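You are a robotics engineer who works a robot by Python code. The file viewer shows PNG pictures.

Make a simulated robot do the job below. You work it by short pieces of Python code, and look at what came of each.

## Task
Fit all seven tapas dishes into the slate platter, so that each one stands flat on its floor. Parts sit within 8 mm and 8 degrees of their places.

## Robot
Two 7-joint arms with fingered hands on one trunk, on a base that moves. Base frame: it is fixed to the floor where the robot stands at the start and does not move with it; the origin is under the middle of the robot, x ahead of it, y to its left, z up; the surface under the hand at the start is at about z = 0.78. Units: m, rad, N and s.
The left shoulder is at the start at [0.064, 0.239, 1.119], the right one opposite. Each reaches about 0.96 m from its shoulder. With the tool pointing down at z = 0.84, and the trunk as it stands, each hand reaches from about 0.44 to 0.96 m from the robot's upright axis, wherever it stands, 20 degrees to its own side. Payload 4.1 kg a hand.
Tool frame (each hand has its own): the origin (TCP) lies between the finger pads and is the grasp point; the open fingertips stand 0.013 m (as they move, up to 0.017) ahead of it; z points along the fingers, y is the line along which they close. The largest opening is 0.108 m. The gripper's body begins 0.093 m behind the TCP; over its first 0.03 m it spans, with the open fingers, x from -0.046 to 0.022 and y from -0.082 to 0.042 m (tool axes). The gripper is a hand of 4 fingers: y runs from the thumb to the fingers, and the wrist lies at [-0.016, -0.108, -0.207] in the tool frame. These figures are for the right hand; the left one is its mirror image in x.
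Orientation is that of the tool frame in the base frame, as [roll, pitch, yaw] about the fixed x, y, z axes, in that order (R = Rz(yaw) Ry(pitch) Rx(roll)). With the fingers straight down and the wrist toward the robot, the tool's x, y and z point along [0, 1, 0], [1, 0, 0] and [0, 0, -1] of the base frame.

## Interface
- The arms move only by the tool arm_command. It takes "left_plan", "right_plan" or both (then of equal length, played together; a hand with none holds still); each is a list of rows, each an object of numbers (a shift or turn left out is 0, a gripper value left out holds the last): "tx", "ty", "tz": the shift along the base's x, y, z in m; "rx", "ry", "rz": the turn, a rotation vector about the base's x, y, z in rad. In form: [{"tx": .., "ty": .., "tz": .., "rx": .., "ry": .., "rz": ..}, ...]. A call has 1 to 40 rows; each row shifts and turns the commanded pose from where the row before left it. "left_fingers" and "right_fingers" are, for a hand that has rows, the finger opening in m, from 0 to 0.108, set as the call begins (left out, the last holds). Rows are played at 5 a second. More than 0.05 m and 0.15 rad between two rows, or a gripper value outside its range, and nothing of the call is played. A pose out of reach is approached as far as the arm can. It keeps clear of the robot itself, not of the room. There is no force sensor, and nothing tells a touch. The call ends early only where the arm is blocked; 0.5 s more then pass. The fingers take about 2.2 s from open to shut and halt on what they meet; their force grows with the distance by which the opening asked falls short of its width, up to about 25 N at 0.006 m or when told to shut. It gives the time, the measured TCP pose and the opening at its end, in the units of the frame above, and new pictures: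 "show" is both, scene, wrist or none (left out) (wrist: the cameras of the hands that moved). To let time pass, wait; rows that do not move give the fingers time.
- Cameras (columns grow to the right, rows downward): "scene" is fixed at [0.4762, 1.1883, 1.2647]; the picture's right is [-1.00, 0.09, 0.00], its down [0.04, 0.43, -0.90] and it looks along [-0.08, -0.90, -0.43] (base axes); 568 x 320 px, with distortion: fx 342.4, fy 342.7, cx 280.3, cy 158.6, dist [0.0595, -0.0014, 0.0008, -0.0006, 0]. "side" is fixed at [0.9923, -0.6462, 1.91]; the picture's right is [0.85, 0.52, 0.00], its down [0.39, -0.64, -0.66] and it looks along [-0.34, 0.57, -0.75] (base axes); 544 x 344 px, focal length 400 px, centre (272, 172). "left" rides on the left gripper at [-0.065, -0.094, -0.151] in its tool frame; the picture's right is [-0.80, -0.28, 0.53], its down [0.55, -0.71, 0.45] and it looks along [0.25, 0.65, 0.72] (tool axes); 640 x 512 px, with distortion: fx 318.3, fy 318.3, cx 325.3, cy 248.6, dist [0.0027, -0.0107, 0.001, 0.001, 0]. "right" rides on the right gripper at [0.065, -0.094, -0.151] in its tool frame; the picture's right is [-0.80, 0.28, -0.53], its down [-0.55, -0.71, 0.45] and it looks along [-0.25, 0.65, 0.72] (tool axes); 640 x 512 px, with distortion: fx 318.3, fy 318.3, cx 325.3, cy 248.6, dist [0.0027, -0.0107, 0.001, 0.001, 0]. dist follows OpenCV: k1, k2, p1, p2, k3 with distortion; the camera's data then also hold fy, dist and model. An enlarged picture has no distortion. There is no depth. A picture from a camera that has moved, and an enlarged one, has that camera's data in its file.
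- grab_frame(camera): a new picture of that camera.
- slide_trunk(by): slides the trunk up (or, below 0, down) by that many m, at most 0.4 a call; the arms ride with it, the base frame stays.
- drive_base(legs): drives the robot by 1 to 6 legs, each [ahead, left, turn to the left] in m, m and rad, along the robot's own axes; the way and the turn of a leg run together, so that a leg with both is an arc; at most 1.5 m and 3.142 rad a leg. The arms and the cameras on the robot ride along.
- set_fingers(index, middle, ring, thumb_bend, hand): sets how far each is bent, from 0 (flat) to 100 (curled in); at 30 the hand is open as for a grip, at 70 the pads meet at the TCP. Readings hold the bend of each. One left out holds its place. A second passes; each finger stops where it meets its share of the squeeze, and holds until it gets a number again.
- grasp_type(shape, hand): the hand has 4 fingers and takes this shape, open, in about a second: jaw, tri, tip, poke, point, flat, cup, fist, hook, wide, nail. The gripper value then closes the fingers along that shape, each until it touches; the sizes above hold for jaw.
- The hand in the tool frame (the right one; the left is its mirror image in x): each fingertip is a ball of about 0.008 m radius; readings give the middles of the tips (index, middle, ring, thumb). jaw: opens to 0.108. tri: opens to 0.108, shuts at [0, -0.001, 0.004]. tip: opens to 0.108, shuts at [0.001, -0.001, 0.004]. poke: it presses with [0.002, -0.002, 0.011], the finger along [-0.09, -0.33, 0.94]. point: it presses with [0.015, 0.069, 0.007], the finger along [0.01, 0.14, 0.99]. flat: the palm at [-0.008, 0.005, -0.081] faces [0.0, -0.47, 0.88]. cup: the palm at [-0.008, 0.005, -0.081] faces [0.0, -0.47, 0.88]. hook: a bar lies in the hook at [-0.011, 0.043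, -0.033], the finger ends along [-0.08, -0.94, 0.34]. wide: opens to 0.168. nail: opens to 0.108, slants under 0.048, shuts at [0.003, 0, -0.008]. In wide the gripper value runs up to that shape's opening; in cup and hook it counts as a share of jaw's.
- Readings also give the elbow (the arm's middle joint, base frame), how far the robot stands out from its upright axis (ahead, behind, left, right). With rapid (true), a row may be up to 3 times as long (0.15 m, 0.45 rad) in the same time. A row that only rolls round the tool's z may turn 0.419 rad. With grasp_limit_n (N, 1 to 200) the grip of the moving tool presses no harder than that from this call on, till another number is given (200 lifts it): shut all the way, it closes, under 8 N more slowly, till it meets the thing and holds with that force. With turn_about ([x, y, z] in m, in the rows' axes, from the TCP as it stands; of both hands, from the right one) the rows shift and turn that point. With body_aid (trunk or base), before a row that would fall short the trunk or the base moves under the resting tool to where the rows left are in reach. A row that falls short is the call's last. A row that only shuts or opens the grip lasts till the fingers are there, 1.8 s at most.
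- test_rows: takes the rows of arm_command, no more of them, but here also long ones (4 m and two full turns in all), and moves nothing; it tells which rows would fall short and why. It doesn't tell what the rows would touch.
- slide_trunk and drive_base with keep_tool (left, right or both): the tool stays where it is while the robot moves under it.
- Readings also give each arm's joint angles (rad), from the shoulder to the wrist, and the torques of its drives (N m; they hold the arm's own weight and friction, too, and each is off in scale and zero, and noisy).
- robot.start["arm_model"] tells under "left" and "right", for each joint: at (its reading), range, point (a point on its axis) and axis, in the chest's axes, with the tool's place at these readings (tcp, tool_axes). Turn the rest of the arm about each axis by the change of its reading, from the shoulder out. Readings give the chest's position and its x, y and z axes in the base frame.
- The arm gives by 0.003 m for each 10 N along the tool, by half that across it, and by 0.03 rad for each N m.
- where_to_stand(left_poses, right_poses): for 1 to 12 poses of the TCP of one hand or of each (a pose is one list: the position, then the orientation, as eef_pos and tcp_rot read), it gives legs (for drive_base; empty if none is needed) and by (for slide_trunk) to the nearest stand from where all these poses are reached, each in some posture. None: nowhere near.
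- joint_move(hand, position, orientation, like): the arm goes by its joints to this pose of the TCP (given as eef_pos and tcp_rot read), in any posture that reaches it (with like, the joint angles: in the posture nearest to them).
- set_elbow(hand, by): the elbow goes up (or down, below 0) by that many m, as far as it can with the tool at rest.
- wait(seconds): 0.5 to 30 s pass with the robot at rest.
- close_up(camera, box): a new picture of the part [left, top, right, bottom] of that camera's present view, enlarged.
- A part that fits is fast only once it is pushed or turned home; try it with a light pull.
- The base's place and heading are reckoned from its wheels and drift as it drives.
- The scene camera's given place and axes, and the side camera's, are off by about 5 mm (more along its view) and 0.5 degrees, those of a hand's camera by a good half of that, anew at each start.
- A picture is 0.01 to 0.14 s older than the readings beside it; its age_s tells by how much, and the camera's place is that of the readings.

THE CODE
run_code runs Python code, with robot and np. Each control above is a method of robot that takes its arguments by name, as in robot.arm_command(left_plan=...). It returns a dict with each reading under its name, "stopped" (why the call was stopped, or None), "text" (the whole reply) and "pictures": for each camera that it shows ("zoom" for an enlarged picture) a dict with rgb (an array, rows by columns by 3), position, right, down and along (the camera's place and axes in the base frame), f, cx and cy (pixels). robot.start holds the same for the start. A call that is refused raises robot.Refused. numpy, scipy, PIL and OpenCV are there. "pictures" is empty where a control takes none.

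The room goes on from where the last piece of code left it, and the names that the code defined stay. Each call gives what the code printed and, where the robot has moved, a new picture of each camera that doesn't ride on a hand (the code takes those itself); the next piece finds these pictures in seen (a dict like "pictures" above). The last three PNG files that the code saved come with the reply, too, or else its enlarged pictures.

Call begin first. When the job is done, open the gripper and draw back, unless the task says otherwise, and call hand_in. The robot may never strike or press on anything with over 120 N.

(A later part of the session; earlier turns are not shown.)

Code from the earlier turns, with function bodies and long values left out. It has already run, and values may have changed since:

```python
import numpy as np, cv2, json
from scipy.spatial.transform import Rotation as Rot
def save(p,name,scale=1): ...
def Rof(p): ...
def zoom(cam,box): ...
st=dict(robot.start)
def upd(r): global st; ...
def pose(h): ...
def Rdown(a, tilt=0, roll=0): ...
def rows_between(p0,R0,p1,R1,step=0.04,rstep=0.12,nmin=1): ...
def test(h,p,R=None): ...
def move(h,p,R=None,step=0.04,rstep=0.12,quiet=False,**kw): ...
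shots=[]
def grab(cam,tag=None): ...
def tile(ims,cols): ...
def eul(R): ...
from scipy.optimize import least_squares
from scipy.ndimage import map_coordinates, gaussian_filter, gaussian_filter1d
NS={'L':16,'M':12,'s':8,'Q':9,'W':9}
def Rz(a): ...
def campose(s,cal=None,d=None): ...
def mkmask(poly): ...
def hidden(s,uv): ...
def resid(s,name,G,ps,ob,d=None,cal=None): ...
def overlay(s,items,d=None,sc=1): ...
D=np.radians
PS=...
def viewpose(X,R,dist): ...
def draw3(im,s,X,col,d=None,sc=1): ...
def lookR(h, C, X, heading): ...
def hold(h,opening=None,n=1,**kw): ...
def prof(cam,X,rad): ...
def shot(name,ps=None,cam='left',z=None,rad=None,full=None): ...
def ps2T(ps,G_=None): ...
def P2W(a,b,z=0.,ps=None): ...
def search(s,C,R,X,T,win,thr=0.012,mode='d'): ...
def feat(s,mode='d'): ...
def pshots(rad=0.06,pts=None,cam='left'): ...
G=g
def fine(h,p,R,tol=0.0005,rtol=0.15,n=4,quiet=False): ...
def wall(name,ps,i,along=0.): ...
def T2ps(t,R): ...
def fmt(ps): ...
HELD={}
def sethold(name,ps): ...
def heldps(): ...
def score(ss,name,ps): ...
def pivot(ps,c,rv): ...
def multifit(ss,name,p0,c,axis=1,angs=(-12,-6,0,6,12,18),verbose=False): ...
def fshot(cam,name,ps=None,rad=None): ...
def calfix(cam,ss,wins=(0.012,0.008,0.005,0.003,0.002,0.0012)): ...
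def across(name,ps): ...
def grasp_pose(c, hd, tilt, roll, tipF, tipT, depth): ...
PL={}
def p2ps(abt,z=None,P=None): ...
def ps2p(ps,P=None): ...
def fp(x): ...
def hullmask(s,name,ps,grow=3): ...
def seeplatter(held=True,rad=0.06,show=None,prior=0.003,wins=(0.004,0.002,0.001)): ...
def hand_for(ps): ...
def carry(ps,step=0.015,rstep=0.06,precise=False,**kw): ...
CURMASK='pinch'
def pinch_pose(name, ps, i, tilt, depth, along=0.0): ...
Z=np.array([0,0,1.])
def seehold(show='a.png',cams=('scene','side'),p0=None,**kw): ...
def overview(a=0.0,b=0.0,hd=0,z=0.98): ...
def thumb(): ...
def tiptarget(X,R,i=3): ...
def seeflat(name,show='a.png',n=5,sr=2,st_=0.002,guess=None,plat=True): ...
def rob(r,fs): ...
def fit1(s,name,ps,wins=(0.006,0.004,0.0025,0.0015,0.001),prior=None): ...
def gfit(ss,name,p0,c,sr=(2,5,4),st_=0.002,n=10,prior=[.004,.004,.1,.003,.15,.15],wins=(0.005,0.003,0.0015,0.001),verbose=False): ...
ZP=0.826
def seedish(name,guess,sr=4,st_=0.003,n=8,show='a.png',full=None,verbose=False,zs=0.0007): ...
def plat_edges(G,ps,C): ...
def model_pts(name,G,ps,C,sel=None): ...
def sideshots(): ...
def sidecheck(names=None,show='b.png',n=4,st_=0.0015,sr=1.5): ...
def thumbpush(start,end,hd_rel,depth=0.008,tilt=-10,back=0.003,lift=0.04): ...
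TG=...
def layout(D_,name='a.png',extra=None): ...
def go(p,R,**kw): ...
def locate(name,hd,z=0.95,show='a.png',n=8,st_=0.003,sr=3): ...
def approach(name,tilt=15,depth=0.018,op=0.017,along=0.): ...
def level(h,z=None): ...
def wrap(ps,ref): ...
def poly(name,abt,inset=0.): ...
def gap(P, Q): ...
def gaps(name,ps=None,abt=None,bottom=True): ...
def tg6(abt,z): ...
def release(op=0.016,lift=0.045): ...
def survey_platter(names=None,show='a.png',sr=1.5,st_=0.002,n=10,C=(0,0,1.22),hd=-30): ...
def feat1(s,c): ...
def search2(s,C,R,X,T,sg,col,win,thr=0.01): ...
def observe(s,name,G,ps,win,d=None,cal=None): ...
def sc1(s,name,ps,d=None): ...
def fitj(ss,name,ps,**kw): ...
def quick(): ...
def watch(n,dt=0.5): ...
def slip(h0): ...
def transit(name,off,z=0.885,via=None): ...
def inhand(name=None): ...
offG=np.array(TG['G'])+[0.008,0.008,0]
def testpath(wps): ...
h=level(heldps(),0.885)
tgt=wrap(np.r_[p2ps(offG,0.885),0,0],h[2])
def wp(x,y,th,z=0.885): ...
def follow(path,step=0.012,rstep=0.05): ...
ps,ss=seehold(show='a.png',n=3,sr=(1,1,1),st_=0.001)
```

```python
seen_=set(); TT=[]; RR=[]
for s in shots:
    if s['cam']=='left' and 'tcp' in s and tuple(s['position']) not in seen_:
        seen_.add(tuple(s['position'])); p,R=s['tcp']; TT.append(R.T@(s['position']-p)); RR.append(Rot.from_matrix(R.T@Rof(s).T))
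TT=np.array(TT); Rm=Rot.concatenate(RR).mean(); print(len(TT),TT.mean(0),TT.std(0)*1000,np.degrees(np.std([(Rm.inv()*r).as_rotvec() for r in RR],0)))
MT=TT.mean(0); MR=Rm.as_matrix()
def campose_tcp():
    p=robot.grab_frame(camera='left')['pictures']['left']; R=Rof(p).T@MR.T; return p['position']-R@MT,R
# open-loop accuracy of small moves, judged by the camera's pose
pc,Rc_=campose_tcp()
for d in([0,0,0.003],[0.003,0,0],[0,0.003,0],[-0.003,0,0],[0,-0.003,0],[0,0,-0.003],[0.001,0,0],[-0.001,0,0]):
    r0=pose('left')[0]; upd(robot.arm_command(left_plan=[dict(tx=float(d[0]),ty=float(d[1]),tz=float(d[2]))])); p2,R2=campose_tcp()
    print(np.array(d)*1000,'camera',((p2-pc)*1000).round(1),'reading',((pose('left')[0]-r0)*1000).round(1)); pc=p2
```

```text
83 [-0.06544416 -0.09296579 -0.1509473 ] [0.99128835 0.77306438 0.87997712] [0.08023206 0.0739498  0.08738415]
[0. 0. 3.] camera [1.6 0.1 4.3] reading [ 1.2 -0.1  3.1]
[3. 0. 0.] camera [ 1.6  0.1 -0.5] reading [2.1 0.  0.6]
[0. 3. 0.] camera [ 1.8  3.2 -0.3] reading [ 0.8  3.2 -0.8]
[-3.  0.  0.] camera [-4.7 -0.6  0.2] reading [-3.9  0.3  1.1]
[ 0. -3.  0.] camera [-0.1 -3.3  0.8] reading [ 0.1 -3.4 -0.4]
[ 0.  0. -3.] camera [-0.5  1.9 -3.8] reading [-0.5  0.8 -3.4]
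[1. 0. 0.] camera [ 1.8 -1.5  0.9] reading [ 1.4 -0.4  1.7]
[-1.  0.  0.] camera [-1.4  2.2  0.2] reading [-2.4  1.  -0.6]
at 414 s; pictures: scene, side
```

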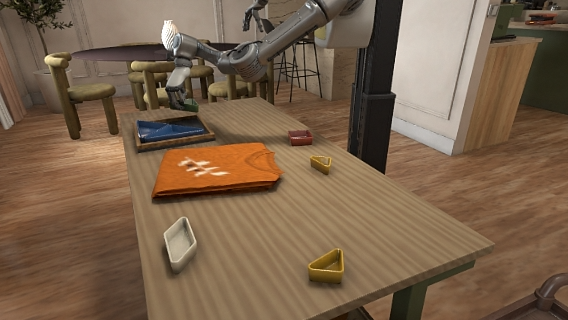

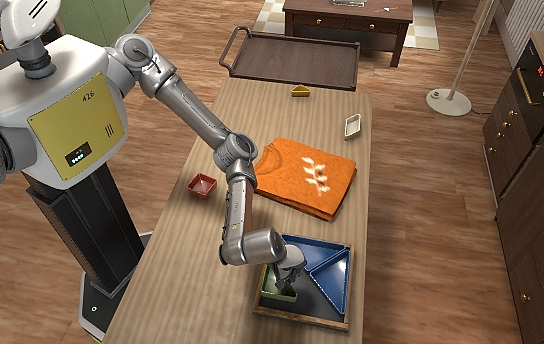

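```python
import io,contextlib
def silent(f,*a,**k):
    with contextlib.redirect_stdout(io.StringIO()): return f(*a,**k)
def platz(prior=0.003):
    ss=pshots(0.06)
    for s in ss:
        s['occ']={n:hullmask(s,n,p2ps(PL[n])) for n in PL}; s['occ']['h']=hullmask(s,HELD['name'],heldps())
    return fit1(ss,'P',PS['P'],wins=(0.004,0.002,0.001),prior=[0.02,0.02,0.05])
cmd=np.zeros(3); rowsT=[]
for d in([0,0,0],[0.003,0,0],[0,0.003,0],[-0.003,0,0],[0,-0.003,0],[0.001,0,0],[0,0.001,0],[-0.001,-0.001,0],[0.002,0,0],[-0.002,0,0]):
    upd(robot.arm_command(left_plan=[dict(tx=float(d[0]),ty=float(d[1]),tz=float(d[2]))])); cmd+=d
    pc,Rc_=campose_tcp(); pp,k,md=platz(); cor_=P2W(-0.1,-0.1,0,pp)
    rowsT.append(np.r_[cmd[:2],pc[:2]-cor_[:2],pc[:2],pose('left')[0][:2]])
T_=np.array(rowsT); T_=(T_-T_.mean(0))*1000; print('cmd | true (picture) | camera data | reading'); print(T_.round(1))
for i,l in((0,'cmd'),(4,'cam'),(6,'read')): print(l,(T_[:,i:i+2]-T_[:,2:4]).std(0).round(2))
```

```text
cmd | true (picture) | camera data | reading
[[-1.  -0.7 -2.2 -1.6 -0.8 -0.2 -1.8 -0.2]
 [ 2.  -0.7  0.1 -1.9  1.3 -1.9  1.  -1. ]
 [ 2.   2.3  4.9  2.7  3.   1.4  2.9  2.3]
 [-1.   2.3  1.1  3.  -0.8  2.7 -1.3  1.8]
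 [-1.  -0.7  1.6  0.1 -0.  -0.7 -0.  -0.9]
 [ 0.  -0.7  1.7  0.2  0.2 -0.7  0.2 -0.8]
 [ 0.   0.3 -1.7  0.3 -0.7  1.2  0.3  1. ]
 [-1.  -0.7 -3.2 -0.2 -2.2  0.2 -1.  -0.8]
 [ 1.  -0.7  0.2 -1.5  1.2 -0.9  0.9 -0.7]
 [-1.  -0.7 -2.5 -1.1 -1.1 -1.1 -1.1 -0.7]]
cmd [1.95 0.75]
cam [1.44 0.81]
read [1.64 0.91]
at 421 s; pictures: scene, side, 911_zoom.png, 912_zoom.png, 913_zoom.png
```

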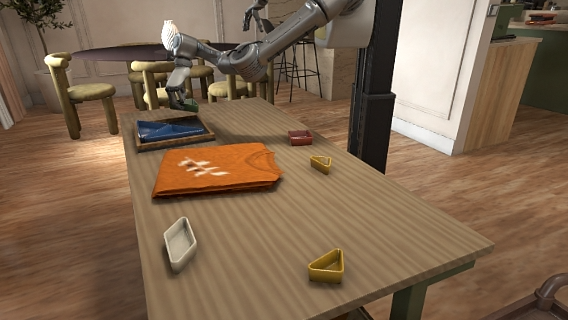

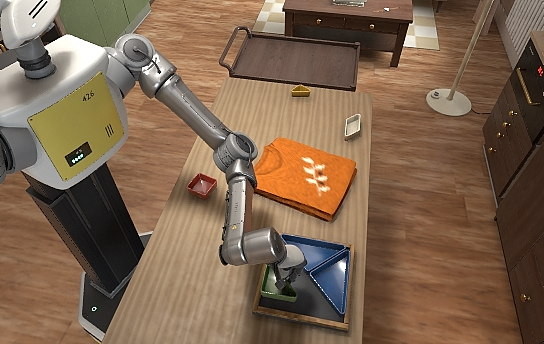

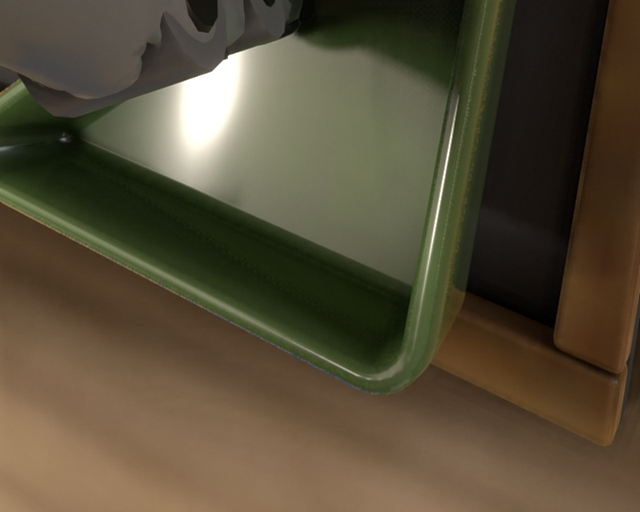

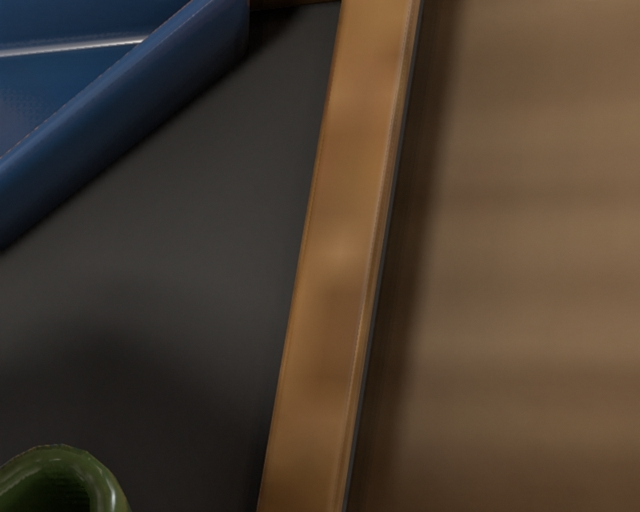

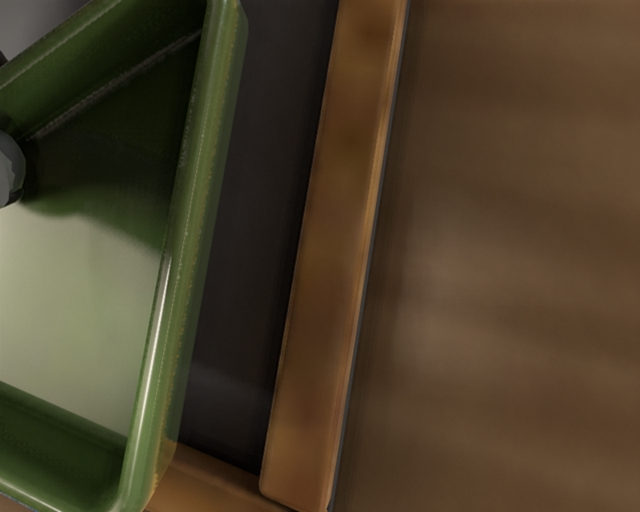

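```python
def tcpcam(s):
    R=Rof(s).T@MR.T; return s['position']-R@MT,R
def fitworld(ss,P_init,wins=(0.004,0.002,0.001),prior=[0.002,0.002,0.006,0.001]):
    # pose of the platter with its placed dishes (x,y,theta,dz) as seen in these pictures
    x=np.r_[P_init[:3],0.]; x0=x.copy()
    def items(x): return [('P',x)]+[(n,p2ps(PL[n],ZP+x[3],x)) for n in PL]
    for w in wins:
        obs=[[observe(s,n,G,q,w) for n,q in items(x)] for s in ss]; fs=max(0.25,w*200)
        def f(x):
            it=items(x); return np.concatenate([rob(resid(s,n,G,q,o),fs)*0.5 for s,ob in zip(ss,obs) for (n,q),o in zip(it,ob)]+[(x-x0)/np.array(prior)*0.5])
        sol=least_squares(f,x,x_scale=np.array([1,1,8,1])*1e-3,max_nfev=8); x=sol.x
    cnt={n:sum(len(ob[i]['e']) for ob in obs) for i,(n,q) in enumerate(items(x))}
    return x,cnt,np.sqrt(np.diag(np.linalg.inv(sol.jac.T@sol.jac)))*0.5
def frontvis(s):
    # edges of the neighbours count only where the held dish does not cover them; the frame also hides behind the neighbours
    return s
_obs2=observe
def observe(s,name,G,ps,win,d=None,cal=None):
    if 'occP' in s:
        s['occ']=s['occP'] if name=='P' else ({} if name==s.get('heldname') else s['occD'])
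    C,R=campose(s,cal,d)
    if name!='P':
        t,Rd=ps2T(ps,G)
        if (t-C)@R[2]<0.11: return dict(sel=(np.zeros(0,int),np.zeros(0)),e=np.zeros((0,2)),n=np.zeros((0,2)),ppm=np.zeros(0),b=np.zeros(0))
    return _obs2(s,name,G,ps,win,d,cal)
def measure(show='a.png',n=4,sr=(1,1,2),flat=False):
    name=HELD['name']; full=grab('left'); p,R=tcpcam(full); pp=T2ps(p+R@HELD['t'],R@HELD['R'])
    s=shot(name,pp,full=full); s['tag']='held'
    ps,scs,ds=gfit([s],name,pp,p,sr=sr,st_=0.0007,n=n); t,Rd=ps2T(ps); h0=dict(HELD); HELD.update(t=R.T@(t-p),R=R.T@Rd)
    ss=[]
    for box in([0,0,320,256],[320,0,640,256],[60,256,380,512],[320,256,640,512],[250,130,570,386]):
        z=zoom('left',box); z.update(cam='left',mask=CURMASK,tag='w'); ss.append(z)
    ss=ss[1:]
    for z in ss:
        z['occD']={'h':hullmask(z,name,ps,1.5)}; z['occP']=dict(z['occD'],**{k:hullmask(z,k,p2ps(PL[k]),2) for k in PL}); z['heldname']=name
    x,cnt,sd=fitworld(ss,PS['P'])
    Q=Rz(PS['P'][2]-x[2]); t2=Q@(t-[x[0],x[1],x[3]])+[PS['P'][0],PS['P'][1],0]; ps2=T2ps(t2,Q@Rd)
    HELD.update(now=ps2,tcp=Q@(p-[x[0],x[1],x[3]])+[PS['P'][0],PS['P'][1],0])
    print('measured',fp(ps2p(ps2)),'z %.4f tilt %.1f %.1f'%(ps2[3],*np.degrees(ps2[4:])),'score',round(scs[0]),'slip',np.round(slip(h0),1),'| world shift',((x[[0,1,3]]-[*PS['P'][:2],0])*1000).round(1),round(np.degrees(x[2]-PS['P'][2]),2),'sd',(sd[[0,1,3]]*1000).round(1),cnt)
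    gaps(name,ps2)
    if show:
        full['cam']='left'; z=zoom('left',[170,110,640,486]); z['cam']='left'
        save(overlay(z,[(name,ps),('P',x)]+[(k,p2ps(PL[k],ZP+x[3],x)) for k in PL],sc=1.6),show)
    return ps2
def shift_to(tg,step=0.003,rstep=0.02):
    # relative move that takes the held dish from its measured pose to tg
    t0,R0=ps2T(HELD['now']); t1,R1=ps2T(tg); Q=R1@R0.T; p=HELD['tcp']; p1=t1+Q@(p-t0)
    rows=rows_between(p,np.eye(3),p1,Q,step,rstep); r=upd(robot.arm_command(left_plan=rows)); HELD.update(now=np.array(tg),tcp=p1); return r
def tgt6(abt,z): return np.r_[p2ps(abt,z),0,0]
measure(show=None); shift_to(tgt6(offG,0.846),step=0.005); measure(show=None); shift_to(tgt6(offG,0.830)); measure();
```

```text
measured a -76.9 b -74.6 th 45.05 z 0.8849 tilt -0.9 -0.9 score 35 slip [1.1 0.9] | world shift [2.2 1.1 0.3] -0.02 sd [0.2 0.2 0.4] {'P': 91, 'B1': 55, 'B2': 12}
  gaps mm {'near': 6.0, 'right': 7.6} bottom over slate 58.1..60.4
measured a -72.7 b -73.4 th 45.11 z 0.8476 tilt -0.3 0.4 score 33 slip [0.1 0.4] | world shift [ 2.5  1.1 -0.3] -0.04 sd [0.2 0.1 0.3] {'P': 128, 'B1': 41, 'B2': 2}
  gaps mm {'near': 9.4, 'right': 8.5} bottom over slate 21.2..22.1
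measured a -71.9 b -73.1 th 45.22 z 0.8292 tilt 0.5 -0.6 score 31 slip [0.5 0.5] | world shift [ 2.7  1.1 -0.1] -0.05 sd [0.2 0.1 0.2] {'P': 122, 'B1': 30, 'B2': 0}
  gaps mm {'near': 10.2, 'right': 9.5} bottom over slate 2.7..4.1
at 425 s; pictures: scene, side, a.png
```

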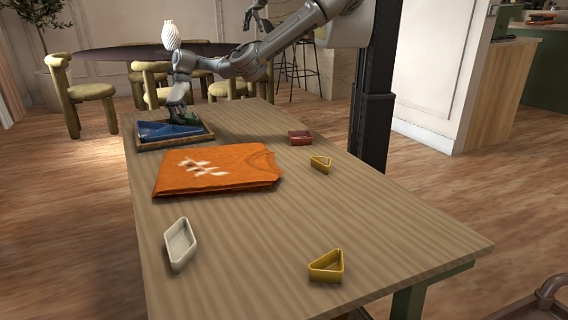

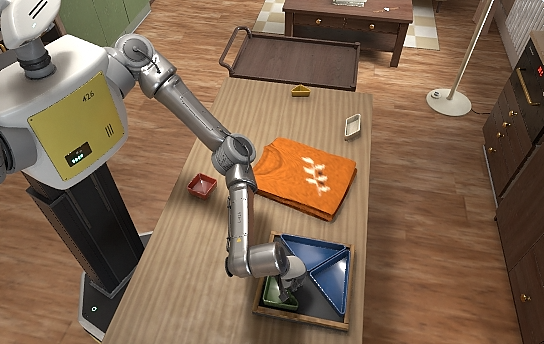

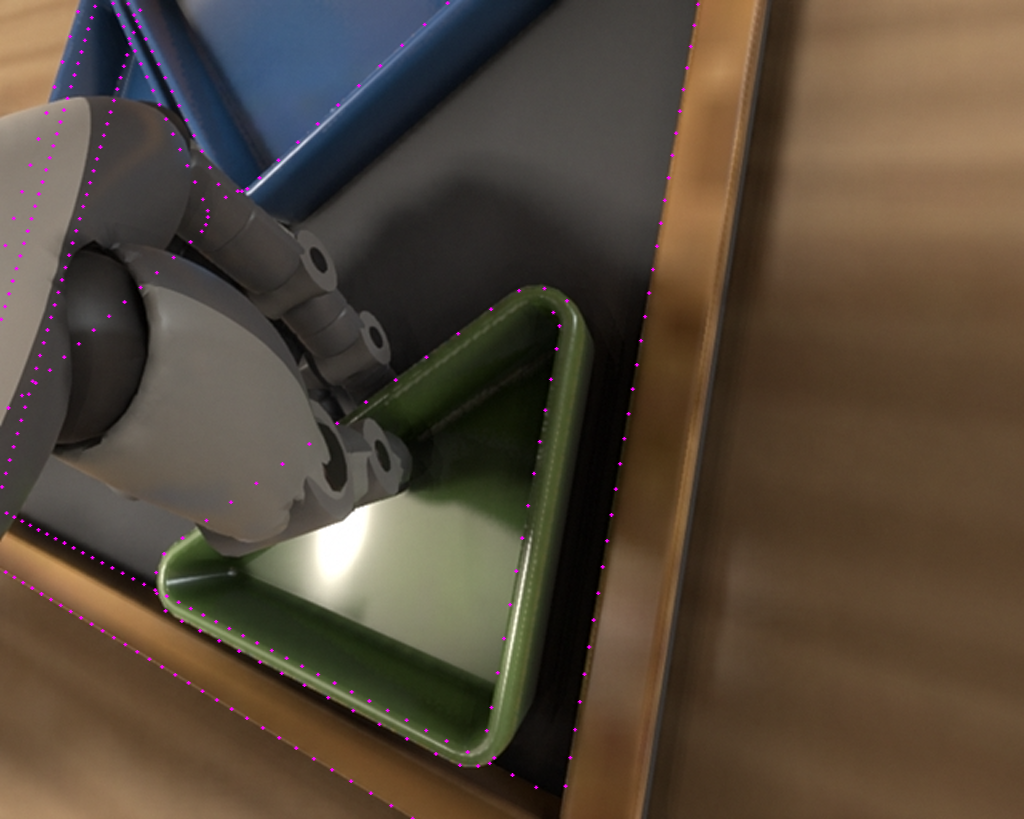

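```python
finG=np.array([-0.0822,-0.0822,45])
shift_to(tgt6(finG,0.828),step=0.002); measure(show=None)
shift_to(tgt6(finG,0.8255),step=0.0015); q=measure(show=None)
PL['G']=ps2p(q); release()
p,R=pose('left'); move('left',p+Z*0.08,R,quiet=True)
s=survey_platter(n=5)
```

```text
measured a -79.3 b -80.6 th 43.50 z 0.8257 tilt -1.4 -0.0 score 33 slip [0.2 1.5] | world shift [ 0.3 -1.2  2.1] 0.13 sd [0.3 0.2 0.3] {'P': 76, 'B1': 28, 'B2': 0}
  gaps mm {'near': 2.9, 'right': -0.1} bottom over slate -1.8..1.6
measured a -83.1 b -82.2 th 44.87 z 0.8278 tilt -0.4 1.0 score 32 slip [1.  0.9] | world shift [ 1.7  0.5 -0.2] 0.02 sd [0.2 0.2 0.3] {'P': 76, 'B1': 25, 'B2': 0}
  gaps mm {'near': -1.1, 'right': -0.5} bottom over slate 1.0..2.8
platter 0.7935 -0.1082 th 19.33 change mm [0.6 0.4] 180 0.15 7
B1 0.8714 -0.0811 th 19.51 z 0.8269 score [57.] in platter: a 82.5 b -0.2 th 0.18
B2 0.7699 -0.0321 th 108.78 z 0.8269 score [63.] in platter: a 3.0 b 79.7 th 89.45
G 0.7427 -0.2143 th 64.23 z 0.8259 score [19.] in platter: a -83.0 b -83.3 th 44.90
B1 off its place: mm [ 1.9 -0.2] deg 0.18  gaps mm {'far': -0.5, 'left': 18.2, 'right': 17.9, 'B2': 1.1} 
B2 off its place: mm [ 3.  -0.9] deg -0.55  gaps mm {'far': 14.8, 'left': 1.7, 'B1': 1.1} 
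G off its place: mm [-2.4 -2.7] deg -0.1  gaps mm {'near': -0.8, 'right': -1.1}
at 436 s; pictures: scene, side, a.png
```

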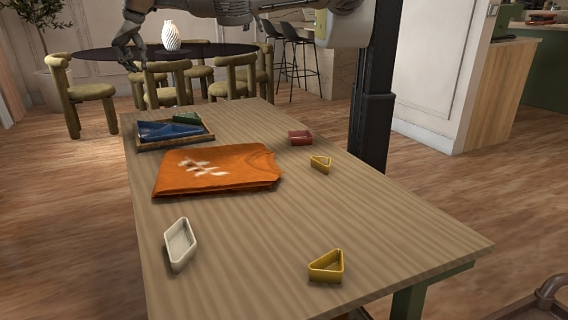

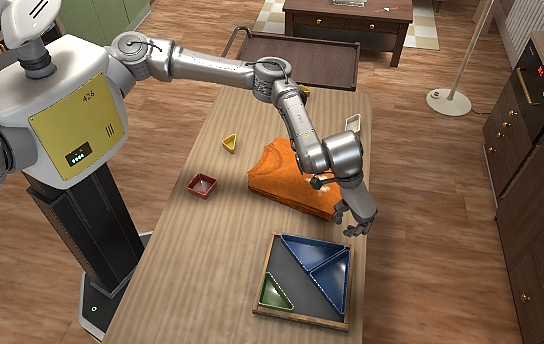

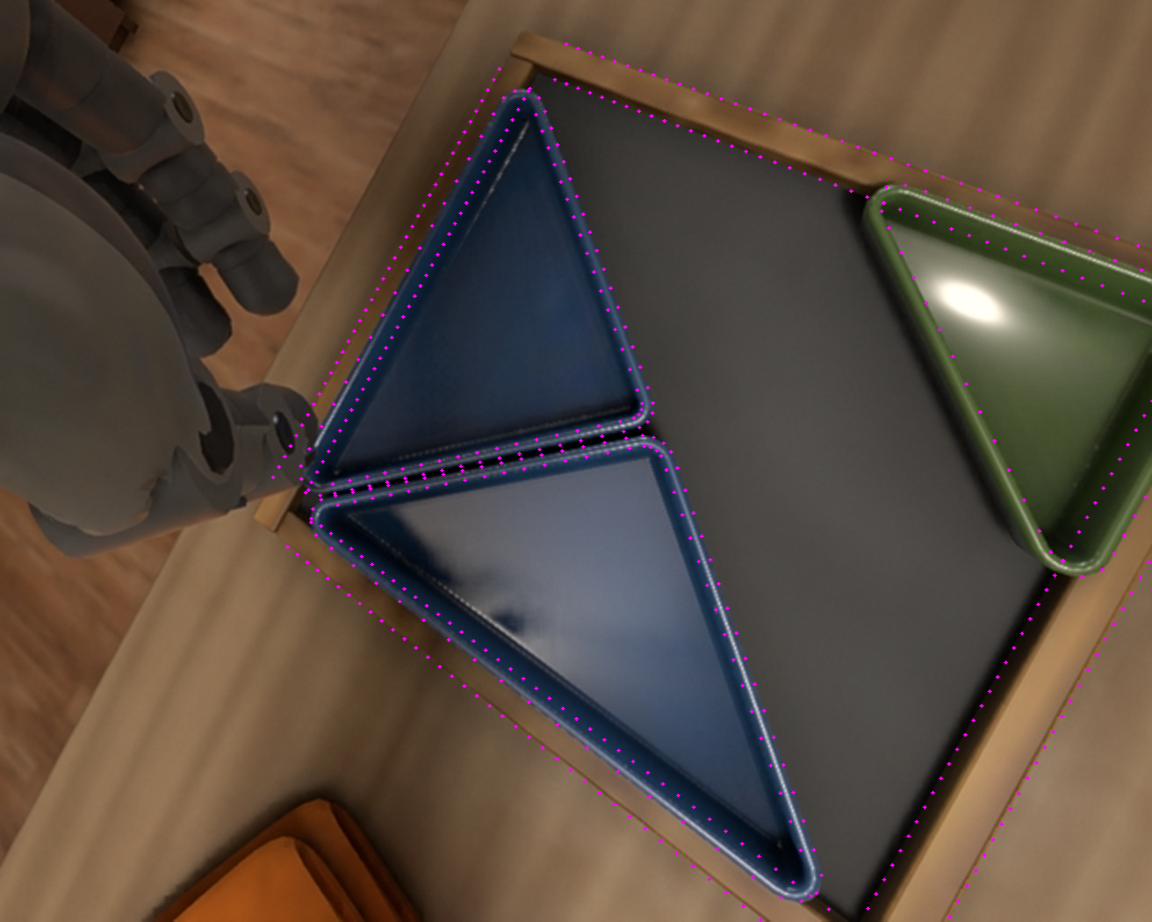

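```python
def survey_platter(names=None,show='a.png',sr=1.5,st_=0.002,n=5,C=(0,0,1.26),hd=-30):
    pos,R=lookR('left',P2W(*C),P2W(-0.025,-0.025,0.81),np.degrees(PS['P'][2])+hd); go(pos,R,quiet=True)
    Pn=seeplatter(held=False); PS['P']=Pn; items=[('P',Pn)]
    for nm in names or list(PL):
        ps,s=seedish(nm,p2ps(PL[nm]),sr=sr,st_=st_,n=n,show=None); PL[nm]=ps2p(ps); items.append((nm,ps))
    s=shot('P')
    if show: save(overlay(s,items,sc=1.8),show)
    for nm in names or list(PL): print(nm,'off its place: mm',((PL[nm][:2]-TG[nm][:2])*1000).round(1),'deg',round((PL[nm][2]-TG[nm][2]+180)%360-180,2),end=''); gaps(nm,abt=PL[nm])
    return s
go([0.62,0.20,1.0],Rdown(10),quiet=True)
def drive(x,y,th=0.):
    x0,y0,t0=st['robot x, y, heading']; d=Rz(t0).T@[x-x0,y-y0,0]
    upd(robot.drive_base(legs=[[float(d[0]),float(d[1]),float(th-t0)]])); print('base',st['robot x, y, heading'],'tcp',st['left_eef_pos'],st['left_joint angles'])
drive(-0.015,0.0)
go([0.45,0.66,0.96],Rdown(50),quiet=True)
locate('Y2',70,z=0.92,st_=0.004); print(st['left_joint angles'])
```

```text
base [-0.0162, 0.0007, -0.005] tcp [0.5291, 0.442, 1.0016] [0.51, 1.628, -0.908, 2.244, 0.689, -0.927, 1.335]
left at [0.3022 0.7294 0.9189] err mm [ 3.3  3.1 -1.1] rot deg [-0.27 -0.14 -0.15] open 0.018
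Y2 0.3492 0.6895 th -57.49 z 0.8123 score [35.] in platter: a -155.1 b 899.8 th -76.82
[-0.047, 2.005, -1.143, 1.986, 0.291, -0.613, 2.559]
at 445 s; pictures: scene, side, a.png
```

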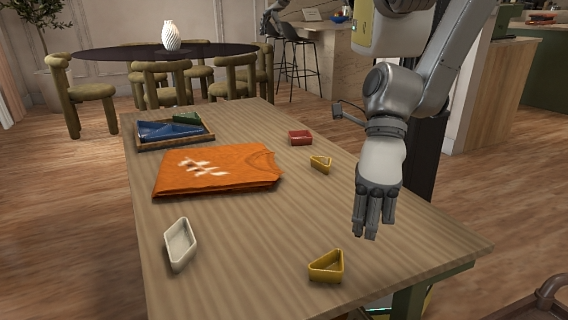

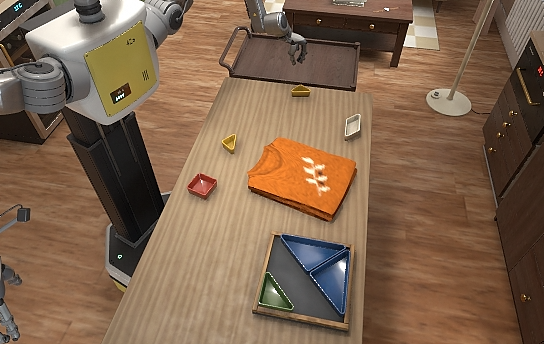

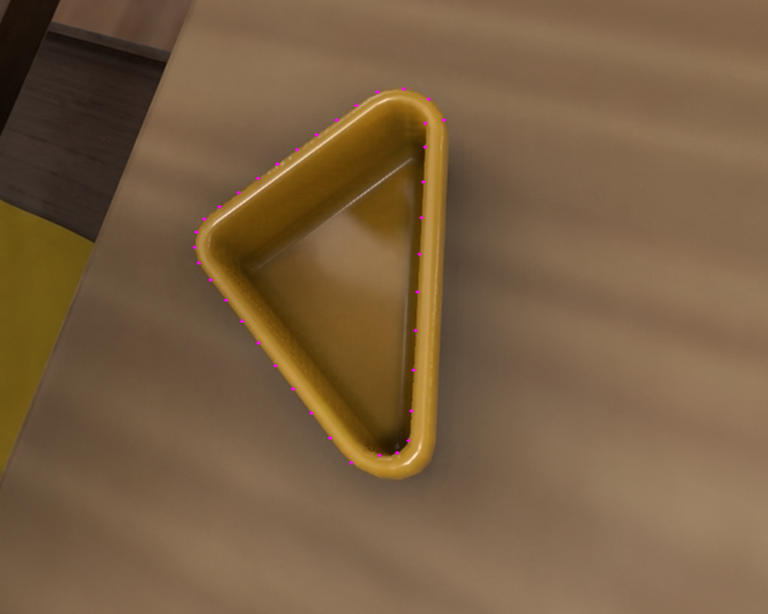

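```python
def upd_cam():
    # take the TCP from the camera's pose data, which is the steadier of the two
    p,R=campose_tcp(); st['left_eef_pos']=list(p); st['left_tcp_rot']=eul(R); return p,R
_move=move
def move(h,p,R=None,**kw):
    if h=='left': upd_cam()
    q=kw.pop('quiet',False); r=_move(h,p,R,quiet=True,**kw)
    if h=='left': upd_cam()
    p1,R1=pose(h)
    if not q: print(h,'at',p1.round(4),'err mm',((p1-p)*1000).round(1),'rot',np.degrees(Rot.from_matrix(R1@(R if R is not None else R1).T).as_rotvec()).round(2))
    return r
def grip(name,force,lift=0.015,show='b.png'):
    hold('left',0.0,4,grasp_limit_n=force); upd_cam(); print(st['left_opening'],st['left_fingertips'])
    p,R=pose('left'); move('left',p+Z*lift,R,step=0.003,quiet=True); hold('left',None,3); upd_cam()
    ps,ss=seehold(show=show,n=10,sr=(3,4,4),st_=0.001,cams=('scene',)); print(inhand())
    upd(robot.wait(seconds=5)); upd_cam(); h0=dict(HELD); ps,sc_=quick(); print(fmt(ps),round(sc_),'slip',np.round(slip(h0),1),inhand())
p,R=approach('Y2',tilt=7,depth=0.018,op=0.016); ps,ss=seehold(show='a.png',n=3,sr=(1,1,1),st_=0.001,cams=('scene',)); print(inhand())
```

```text
left at [0.3556 0.7131 0.8671] err mm [ 0.8 -1.7 -2. ] rot [ 0.42  0.07 -0.05]
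Y2 0.3495 0.6912 th -57.58 z 0.8119 score [22.] in platter: a -154.3 b 901.3 th -76.91
fine 1 [0.3554 0.716  0.7993] err mm [ 0.2 -0.4  0.3] rot [0.28 0.07 0.11]
held 0.3489 0.6920 th -60.35 z 0.8107 tilt 6.88 -1.62 | change mm [-0.6  0.9 -1.5] deg [-2.77  6.88 -1.62] score [18.  8.] shift [array([0.1, 0. ])]
depths idx 19.5 mid 19.0 thumb 13.6 | rim over tcp 12.8 | lean 10.1 | along 1.4
at 452 s; pictures: scene, side, a.png
```

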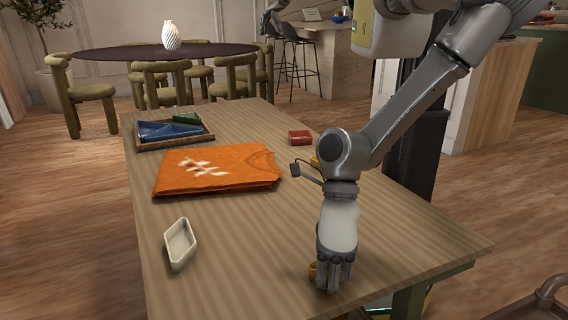

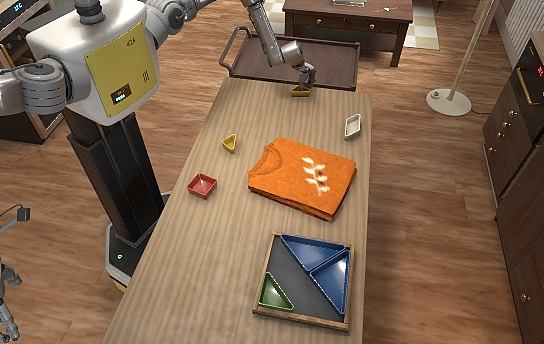

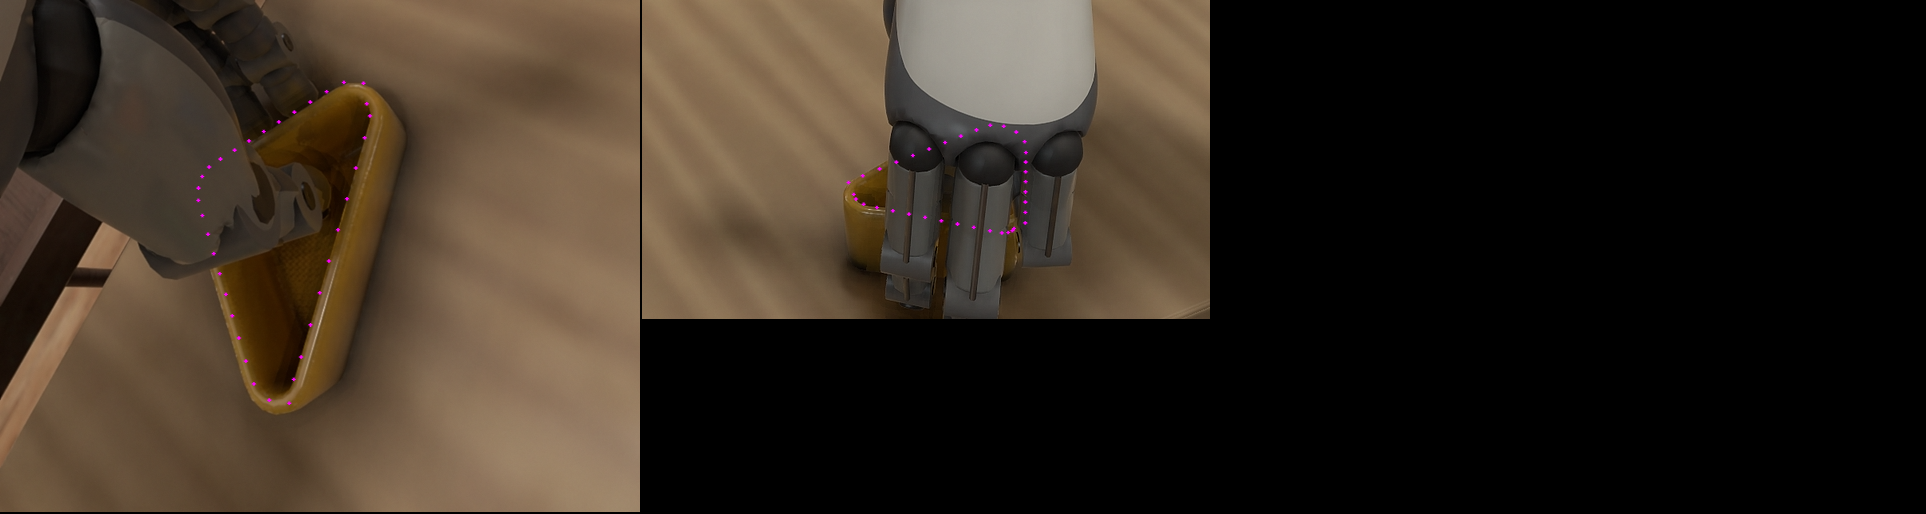

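```python
def feat1(s,c):
    key='_D'+c
    if key not in s:
        im=gaussian_filter(s['rgb'].astype(np.float32),(0.9,0.9,0)); r,g,b=im[...,0],im[...,1],im[...,2]
        s[key]={'b':lambda:np.minimum((b-r)/(b+r+25)*2,0.5),'g':lambda:np.minimum((g-r)/(g+r+25)*3+(g-b)/(g+b+25),0.55),'y':lambda:np.minimum((r+g-2*b)/(r+g+2*b+50)*2,0.7)*1.5,'r':lambda:np.minimum((r-g)/(r+g+25)*2,0.6)*1.3,'w':lambda:np.log(g+b+30),'l':lambda:np.log(r+g+b+30)}[c]().astype(np.float32)
    return s[key]
Gs=[s for s in shots if s['tag']=='Y2' and s['cam']=='left'][-2:]+[ss[0]]; ims=[]
for s in Gs:
    q,scs,ds=gfit([s],'Y2',np.array([0.3493,0.690,D(-57.5),0.812]),None,sr=(0,0,2),st_=0.002,n=5,prior=[.01,.01,.2,0.001],wins=(0.004,0.003,0.0015,0.001),verbose=False); print(fmt(q),scs); ims.append(overlay(s,[('Y2',q)]))
q6,scs,ds=gfit([s],'Y2',np.r_[q,0,0],pose('left')[0],sr=(2,2,2),st_=0.001,n=5); print(fmt(q6),scs)
save(tile(ims,3),'a.png'); sethold('Y2',q); print(inhand())
```

```text
0.3491 0.6894 th -57.59 z 0.8128 [np.float64(34.288847846658804)]
0.3496 0.6912 th -57.42 z 0.8122 [np.float64(22.18633224357946)]
0.3489 0.6915 th -57.31 z 0.8122 [np.float64(19.893538314189424)]
0.3490 0.6914 th -57.38 z 0.8124 tilt 0.01 -1.29 [np.float64(20.121626761510676)]
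depths idx 17.7 mid 19.2 thumb 14.5 | rim over tcp 12.8 | lean 6.7 | along -1.1
at 452 s; pictures: a.png
```

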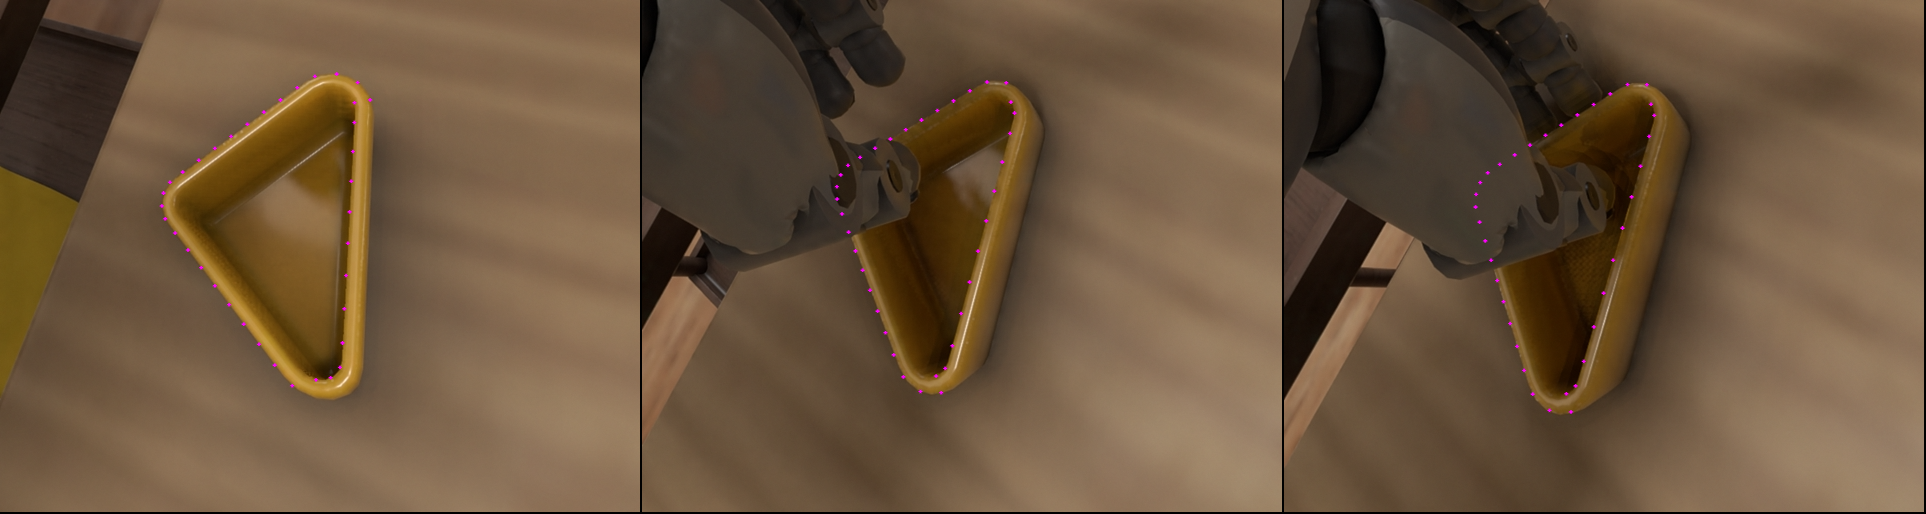

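```python
NS.update(s=14,Q=14,W=14)
def grip(name,force,lift=0.015,show='b.png'):
    hold('left',0.0,4,grasp_limit_n=force); upd_cam(); print(st['left_opening'],st['left_fingertips'])
    p,R=pose('left'); move('left',p+Z*lift,R,step=0.003,quiet=True); hold('left',None,3); upd_cam()
    ps,ss=seehold(show=show,n=12,sr=(3,4,4),st_=0.001,cams=()); print(inhand())
    upd(robot.wait(seconds=5)); upd_cam(); h0=dict(HELD); ps,sc_=quick(); print(fmt(ps),round(sc_),'slip',np.round(slip(h0),1),inhand())
grip('Y2',12)
```

```text
0.001 [[-0.0092, 0.0063, 0.0035], [0.0093, 0.0056, 0.004], [0.0269, -0.0078, -0.0677], [-0.0005, -0.0102, 0.0031]]
held 0.3497 0.6901 th -54.13 z 0.8276 tilt 2.98 0.11 | change mm [ 1.9 -1.   0.3] deg [3.2  2.94 0.16] score [30.] shift []
depths idx 19.5 mid 18.6 thumb 15.6 | rim over tcp 14.1 | lean 9.1 | along -0.0
0.3496 0.6903 th -54.08 z 0.8273 tilt 1.32 0.27 30 slip [0.3 1.7] depths idx 18.4 mid 18.0 thumb 15.1 | rim over tcp 13.4 | lean 7.9 | along -0.4
at 462 s; pictures: scene, side, b.png
```

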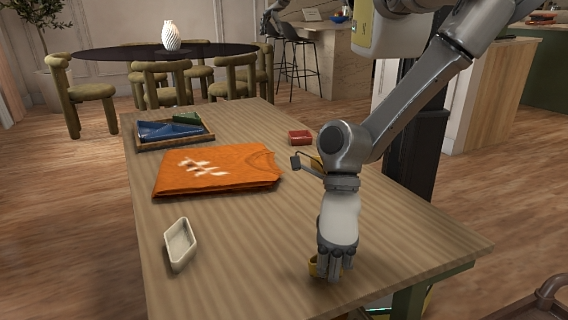

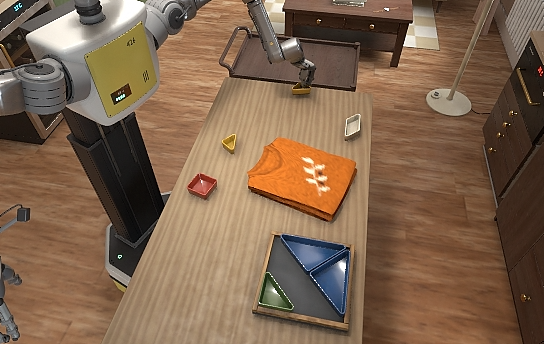

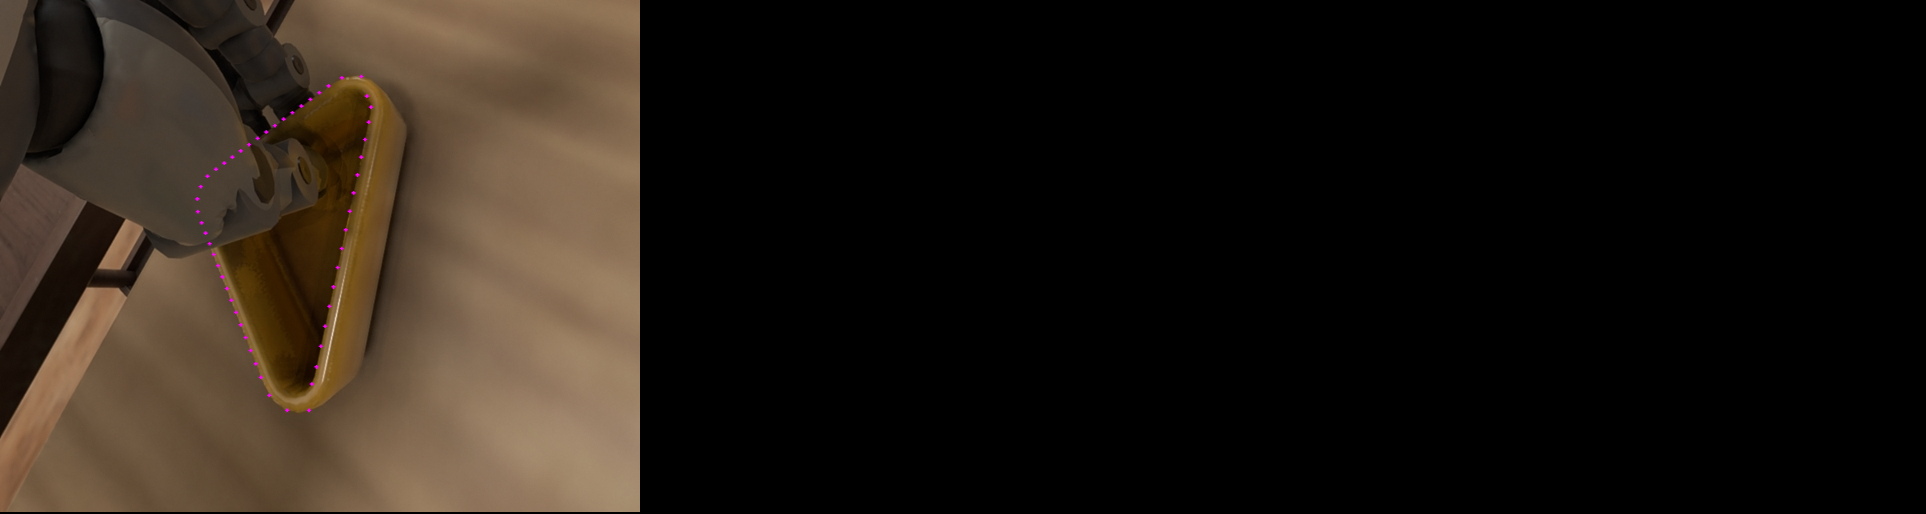

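```python
offY=np.array(TG['Y2'])+[0.006,-0.012,0]
h=level(heldps(),0.885); tgt=wrap(np.r_[p2ps(offY,0.880),0,0],h[2]); print(fmt(tgt))
path=[h,wp(0.46,0.58,-85),wp(0.6,0.25,-135),tgt]
print([testpath([hand_for(q) for q in path[:i+1]])[:90] for i in range(len(path))])
follow(path)
measure(); print(inhand())
```

```text
0.6880 -0.0939 th -160.67 z 0.8800 tilt 0.00 0.00
['every row is in reach', 'every row is in reach', 'every row is in reach', 'every row is in reach']
left at [0.3564 0.7144 0.8719] err mm [ 2.4 -1.1  0.3] rot [-0.23  0.12  0.01]
   0.3518 0.6894 th -53.96 z 0.8849 tilt -0.33 0.51 30 slip [0.6 0.6] [0.138, 1.787, -1.054, 1.876, 0.789, -0.805, 2.15]
left at [0.4758 0.5999 0.8718] err mm [-1.   1.  -0.1] rot [-0.35 -0.38  0.17]
   0.4590 0.5805 th -84.77 z 0.8855 tilt 2.27 -0.18 29 slip [0.8 1.9] [0.339, 1.59, -1.023, 1.908, 0.684, -0.873, 1.738]
left at [0.6271 0.2529 0.8715] err mm [1.8 2.9 0.9] rot [ 0.12 -0.01  0.11]
   0.6013 0.2526 th -135.52 z 0.8855 tilt 1.61 -1.83 26 slip [0.6 2.6] [0.845, 0.988, -1.208, 1.857, 0.709, -1.115, 1.138]
left at [ 0.7099 -0.1053  0.8641] err mm [-1.7 -1.2 -2. ] rot [ 0.17  0.08 -0.14]
   0.6865 -0.0951 th -159.55 z 0.8795 tilt -1.14 -1.06 30 slip [1.4 1.9] [1.208, 0.166, -1.351, 1.07, 0.86, -1.026, 0.775]
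measured a -95.0 b 47.3 th -178.90 z 0.8800 tilt -1.1 -1.1 score 31 slip [0.2 0.1] | world shift [-1.7 -0.2 -0.4] -0.03 sd [0.1 0.1 0.2] {'P': 134, 'B1': 0, 'B2': 22, 'G': 78}
  gaps mm {'near': 6.0, 'B2': 9.9} bottom over slate 53.4..55.2
depths idx 20.1 mid 18.6 thumb 15.4 | rim over tcp 14.8 | lean 8.4 | along 0.6
at 481 s; pictures: scene, side, a.png
```

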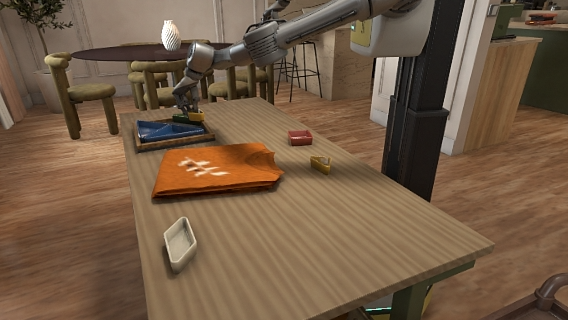

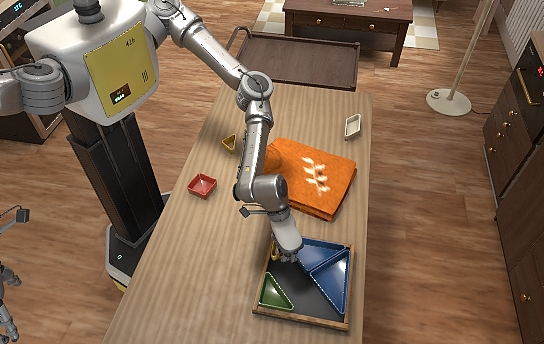

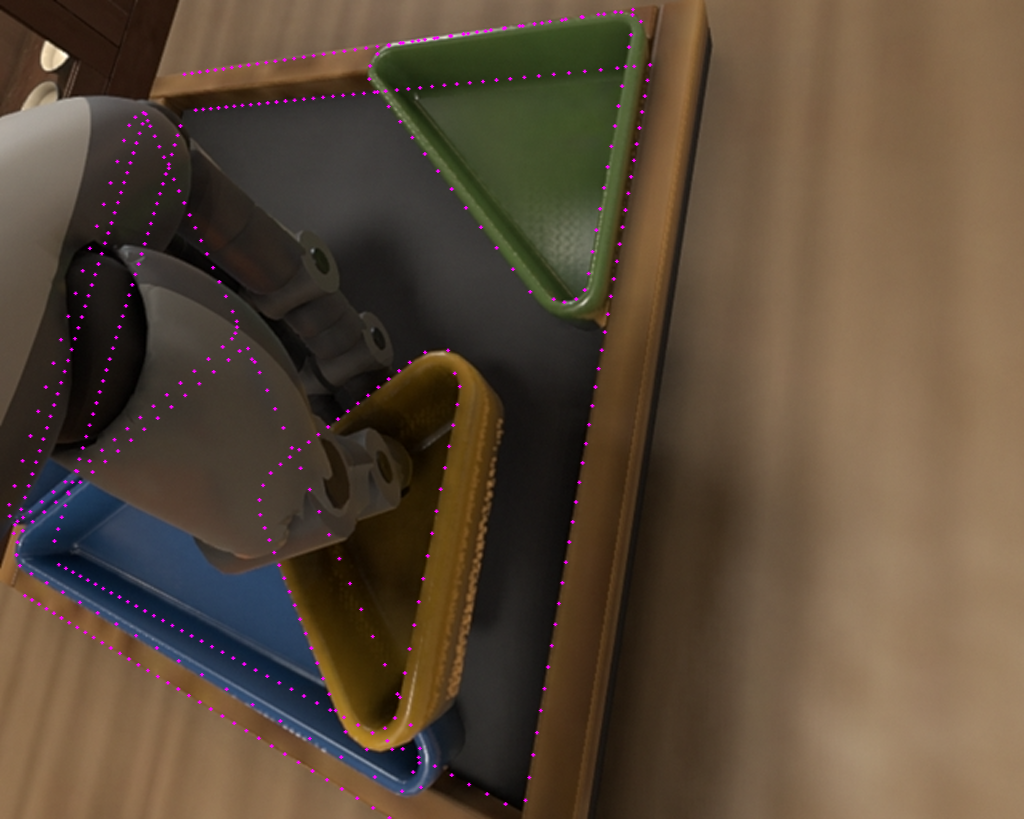

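```python
shift_to(tgt6(offY,0.848),step=0.005); measure(show=None); shift_to(tgt6(offY,0.830)); measure(show=None)
fin=np.array([-0.1018,0.063,180])
shift_to(tgt6(fin,0.828),step=0.002); measure(show=None)
shift_to(tgt6(fin,0.8255),step=0.0015); q=measure(show='a.png')
```

```text
measured a -95.2 b 48.7 th 179.80 z 0.8479 tilt 1.7 1.5 score 30 slip [0.6 2.2] | world shift [-0.9  0.2 -1.4] -0.16 sd [0.1 0.1 0.2] {'P': 129, 'B1': 0, 'B2': 21, 'G': 66}
  gaps mm {'near': 7.8, 'B2': 9.4} bottom over slate 20.4..23.2
measured a -95.5 b 47.1 th -179.85 z 0.8316 tilt -0.6 1.2 score 30 slip [0.4 1.5] | world shift [-1.8  0.5  0.2] -0.12 sd [0.1 0.2 0.3] {'P': 101, 'B1': 0, 'B2': 19, 'G': 60}
  gaps mm {'near': 7.3, 'B2': 9.9} bottom over slate 4.9..6.4
measured a -101.3 b 64.4 th -179.37 z 0.8290 tilt 2.1 0.0 score 30 slip [0.8 2.2] | world shift [-1.2  1.3 -0.8] -0.02 sd [0.1 0.2 0.3] {'P': 104, 'B1': 0, 'B2': 9, 'G': 68}
  gaps mm {'near': 0.7, 'left': 14.9, 'B2': 3.3} bottom over slate 1.5..4.6
measured a -100.5 b 63.4 th -179.51 z 0.8296 tilt 0.5 -1.4 score 29 slip [1.3 1.7] | world shift [-2.1  0.7 -0.4] -0.09 sd [0.1 0.2 0.3] {'P': 105, 'B1': 0, 'B2': 12, 'G': 51}
  gaps mm {'near': 0.7, 'left': 15.0, 'B2': 3.4} bottom over slate 2.9..4.5
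at 489 s; pictures: scene, side, a.png
```

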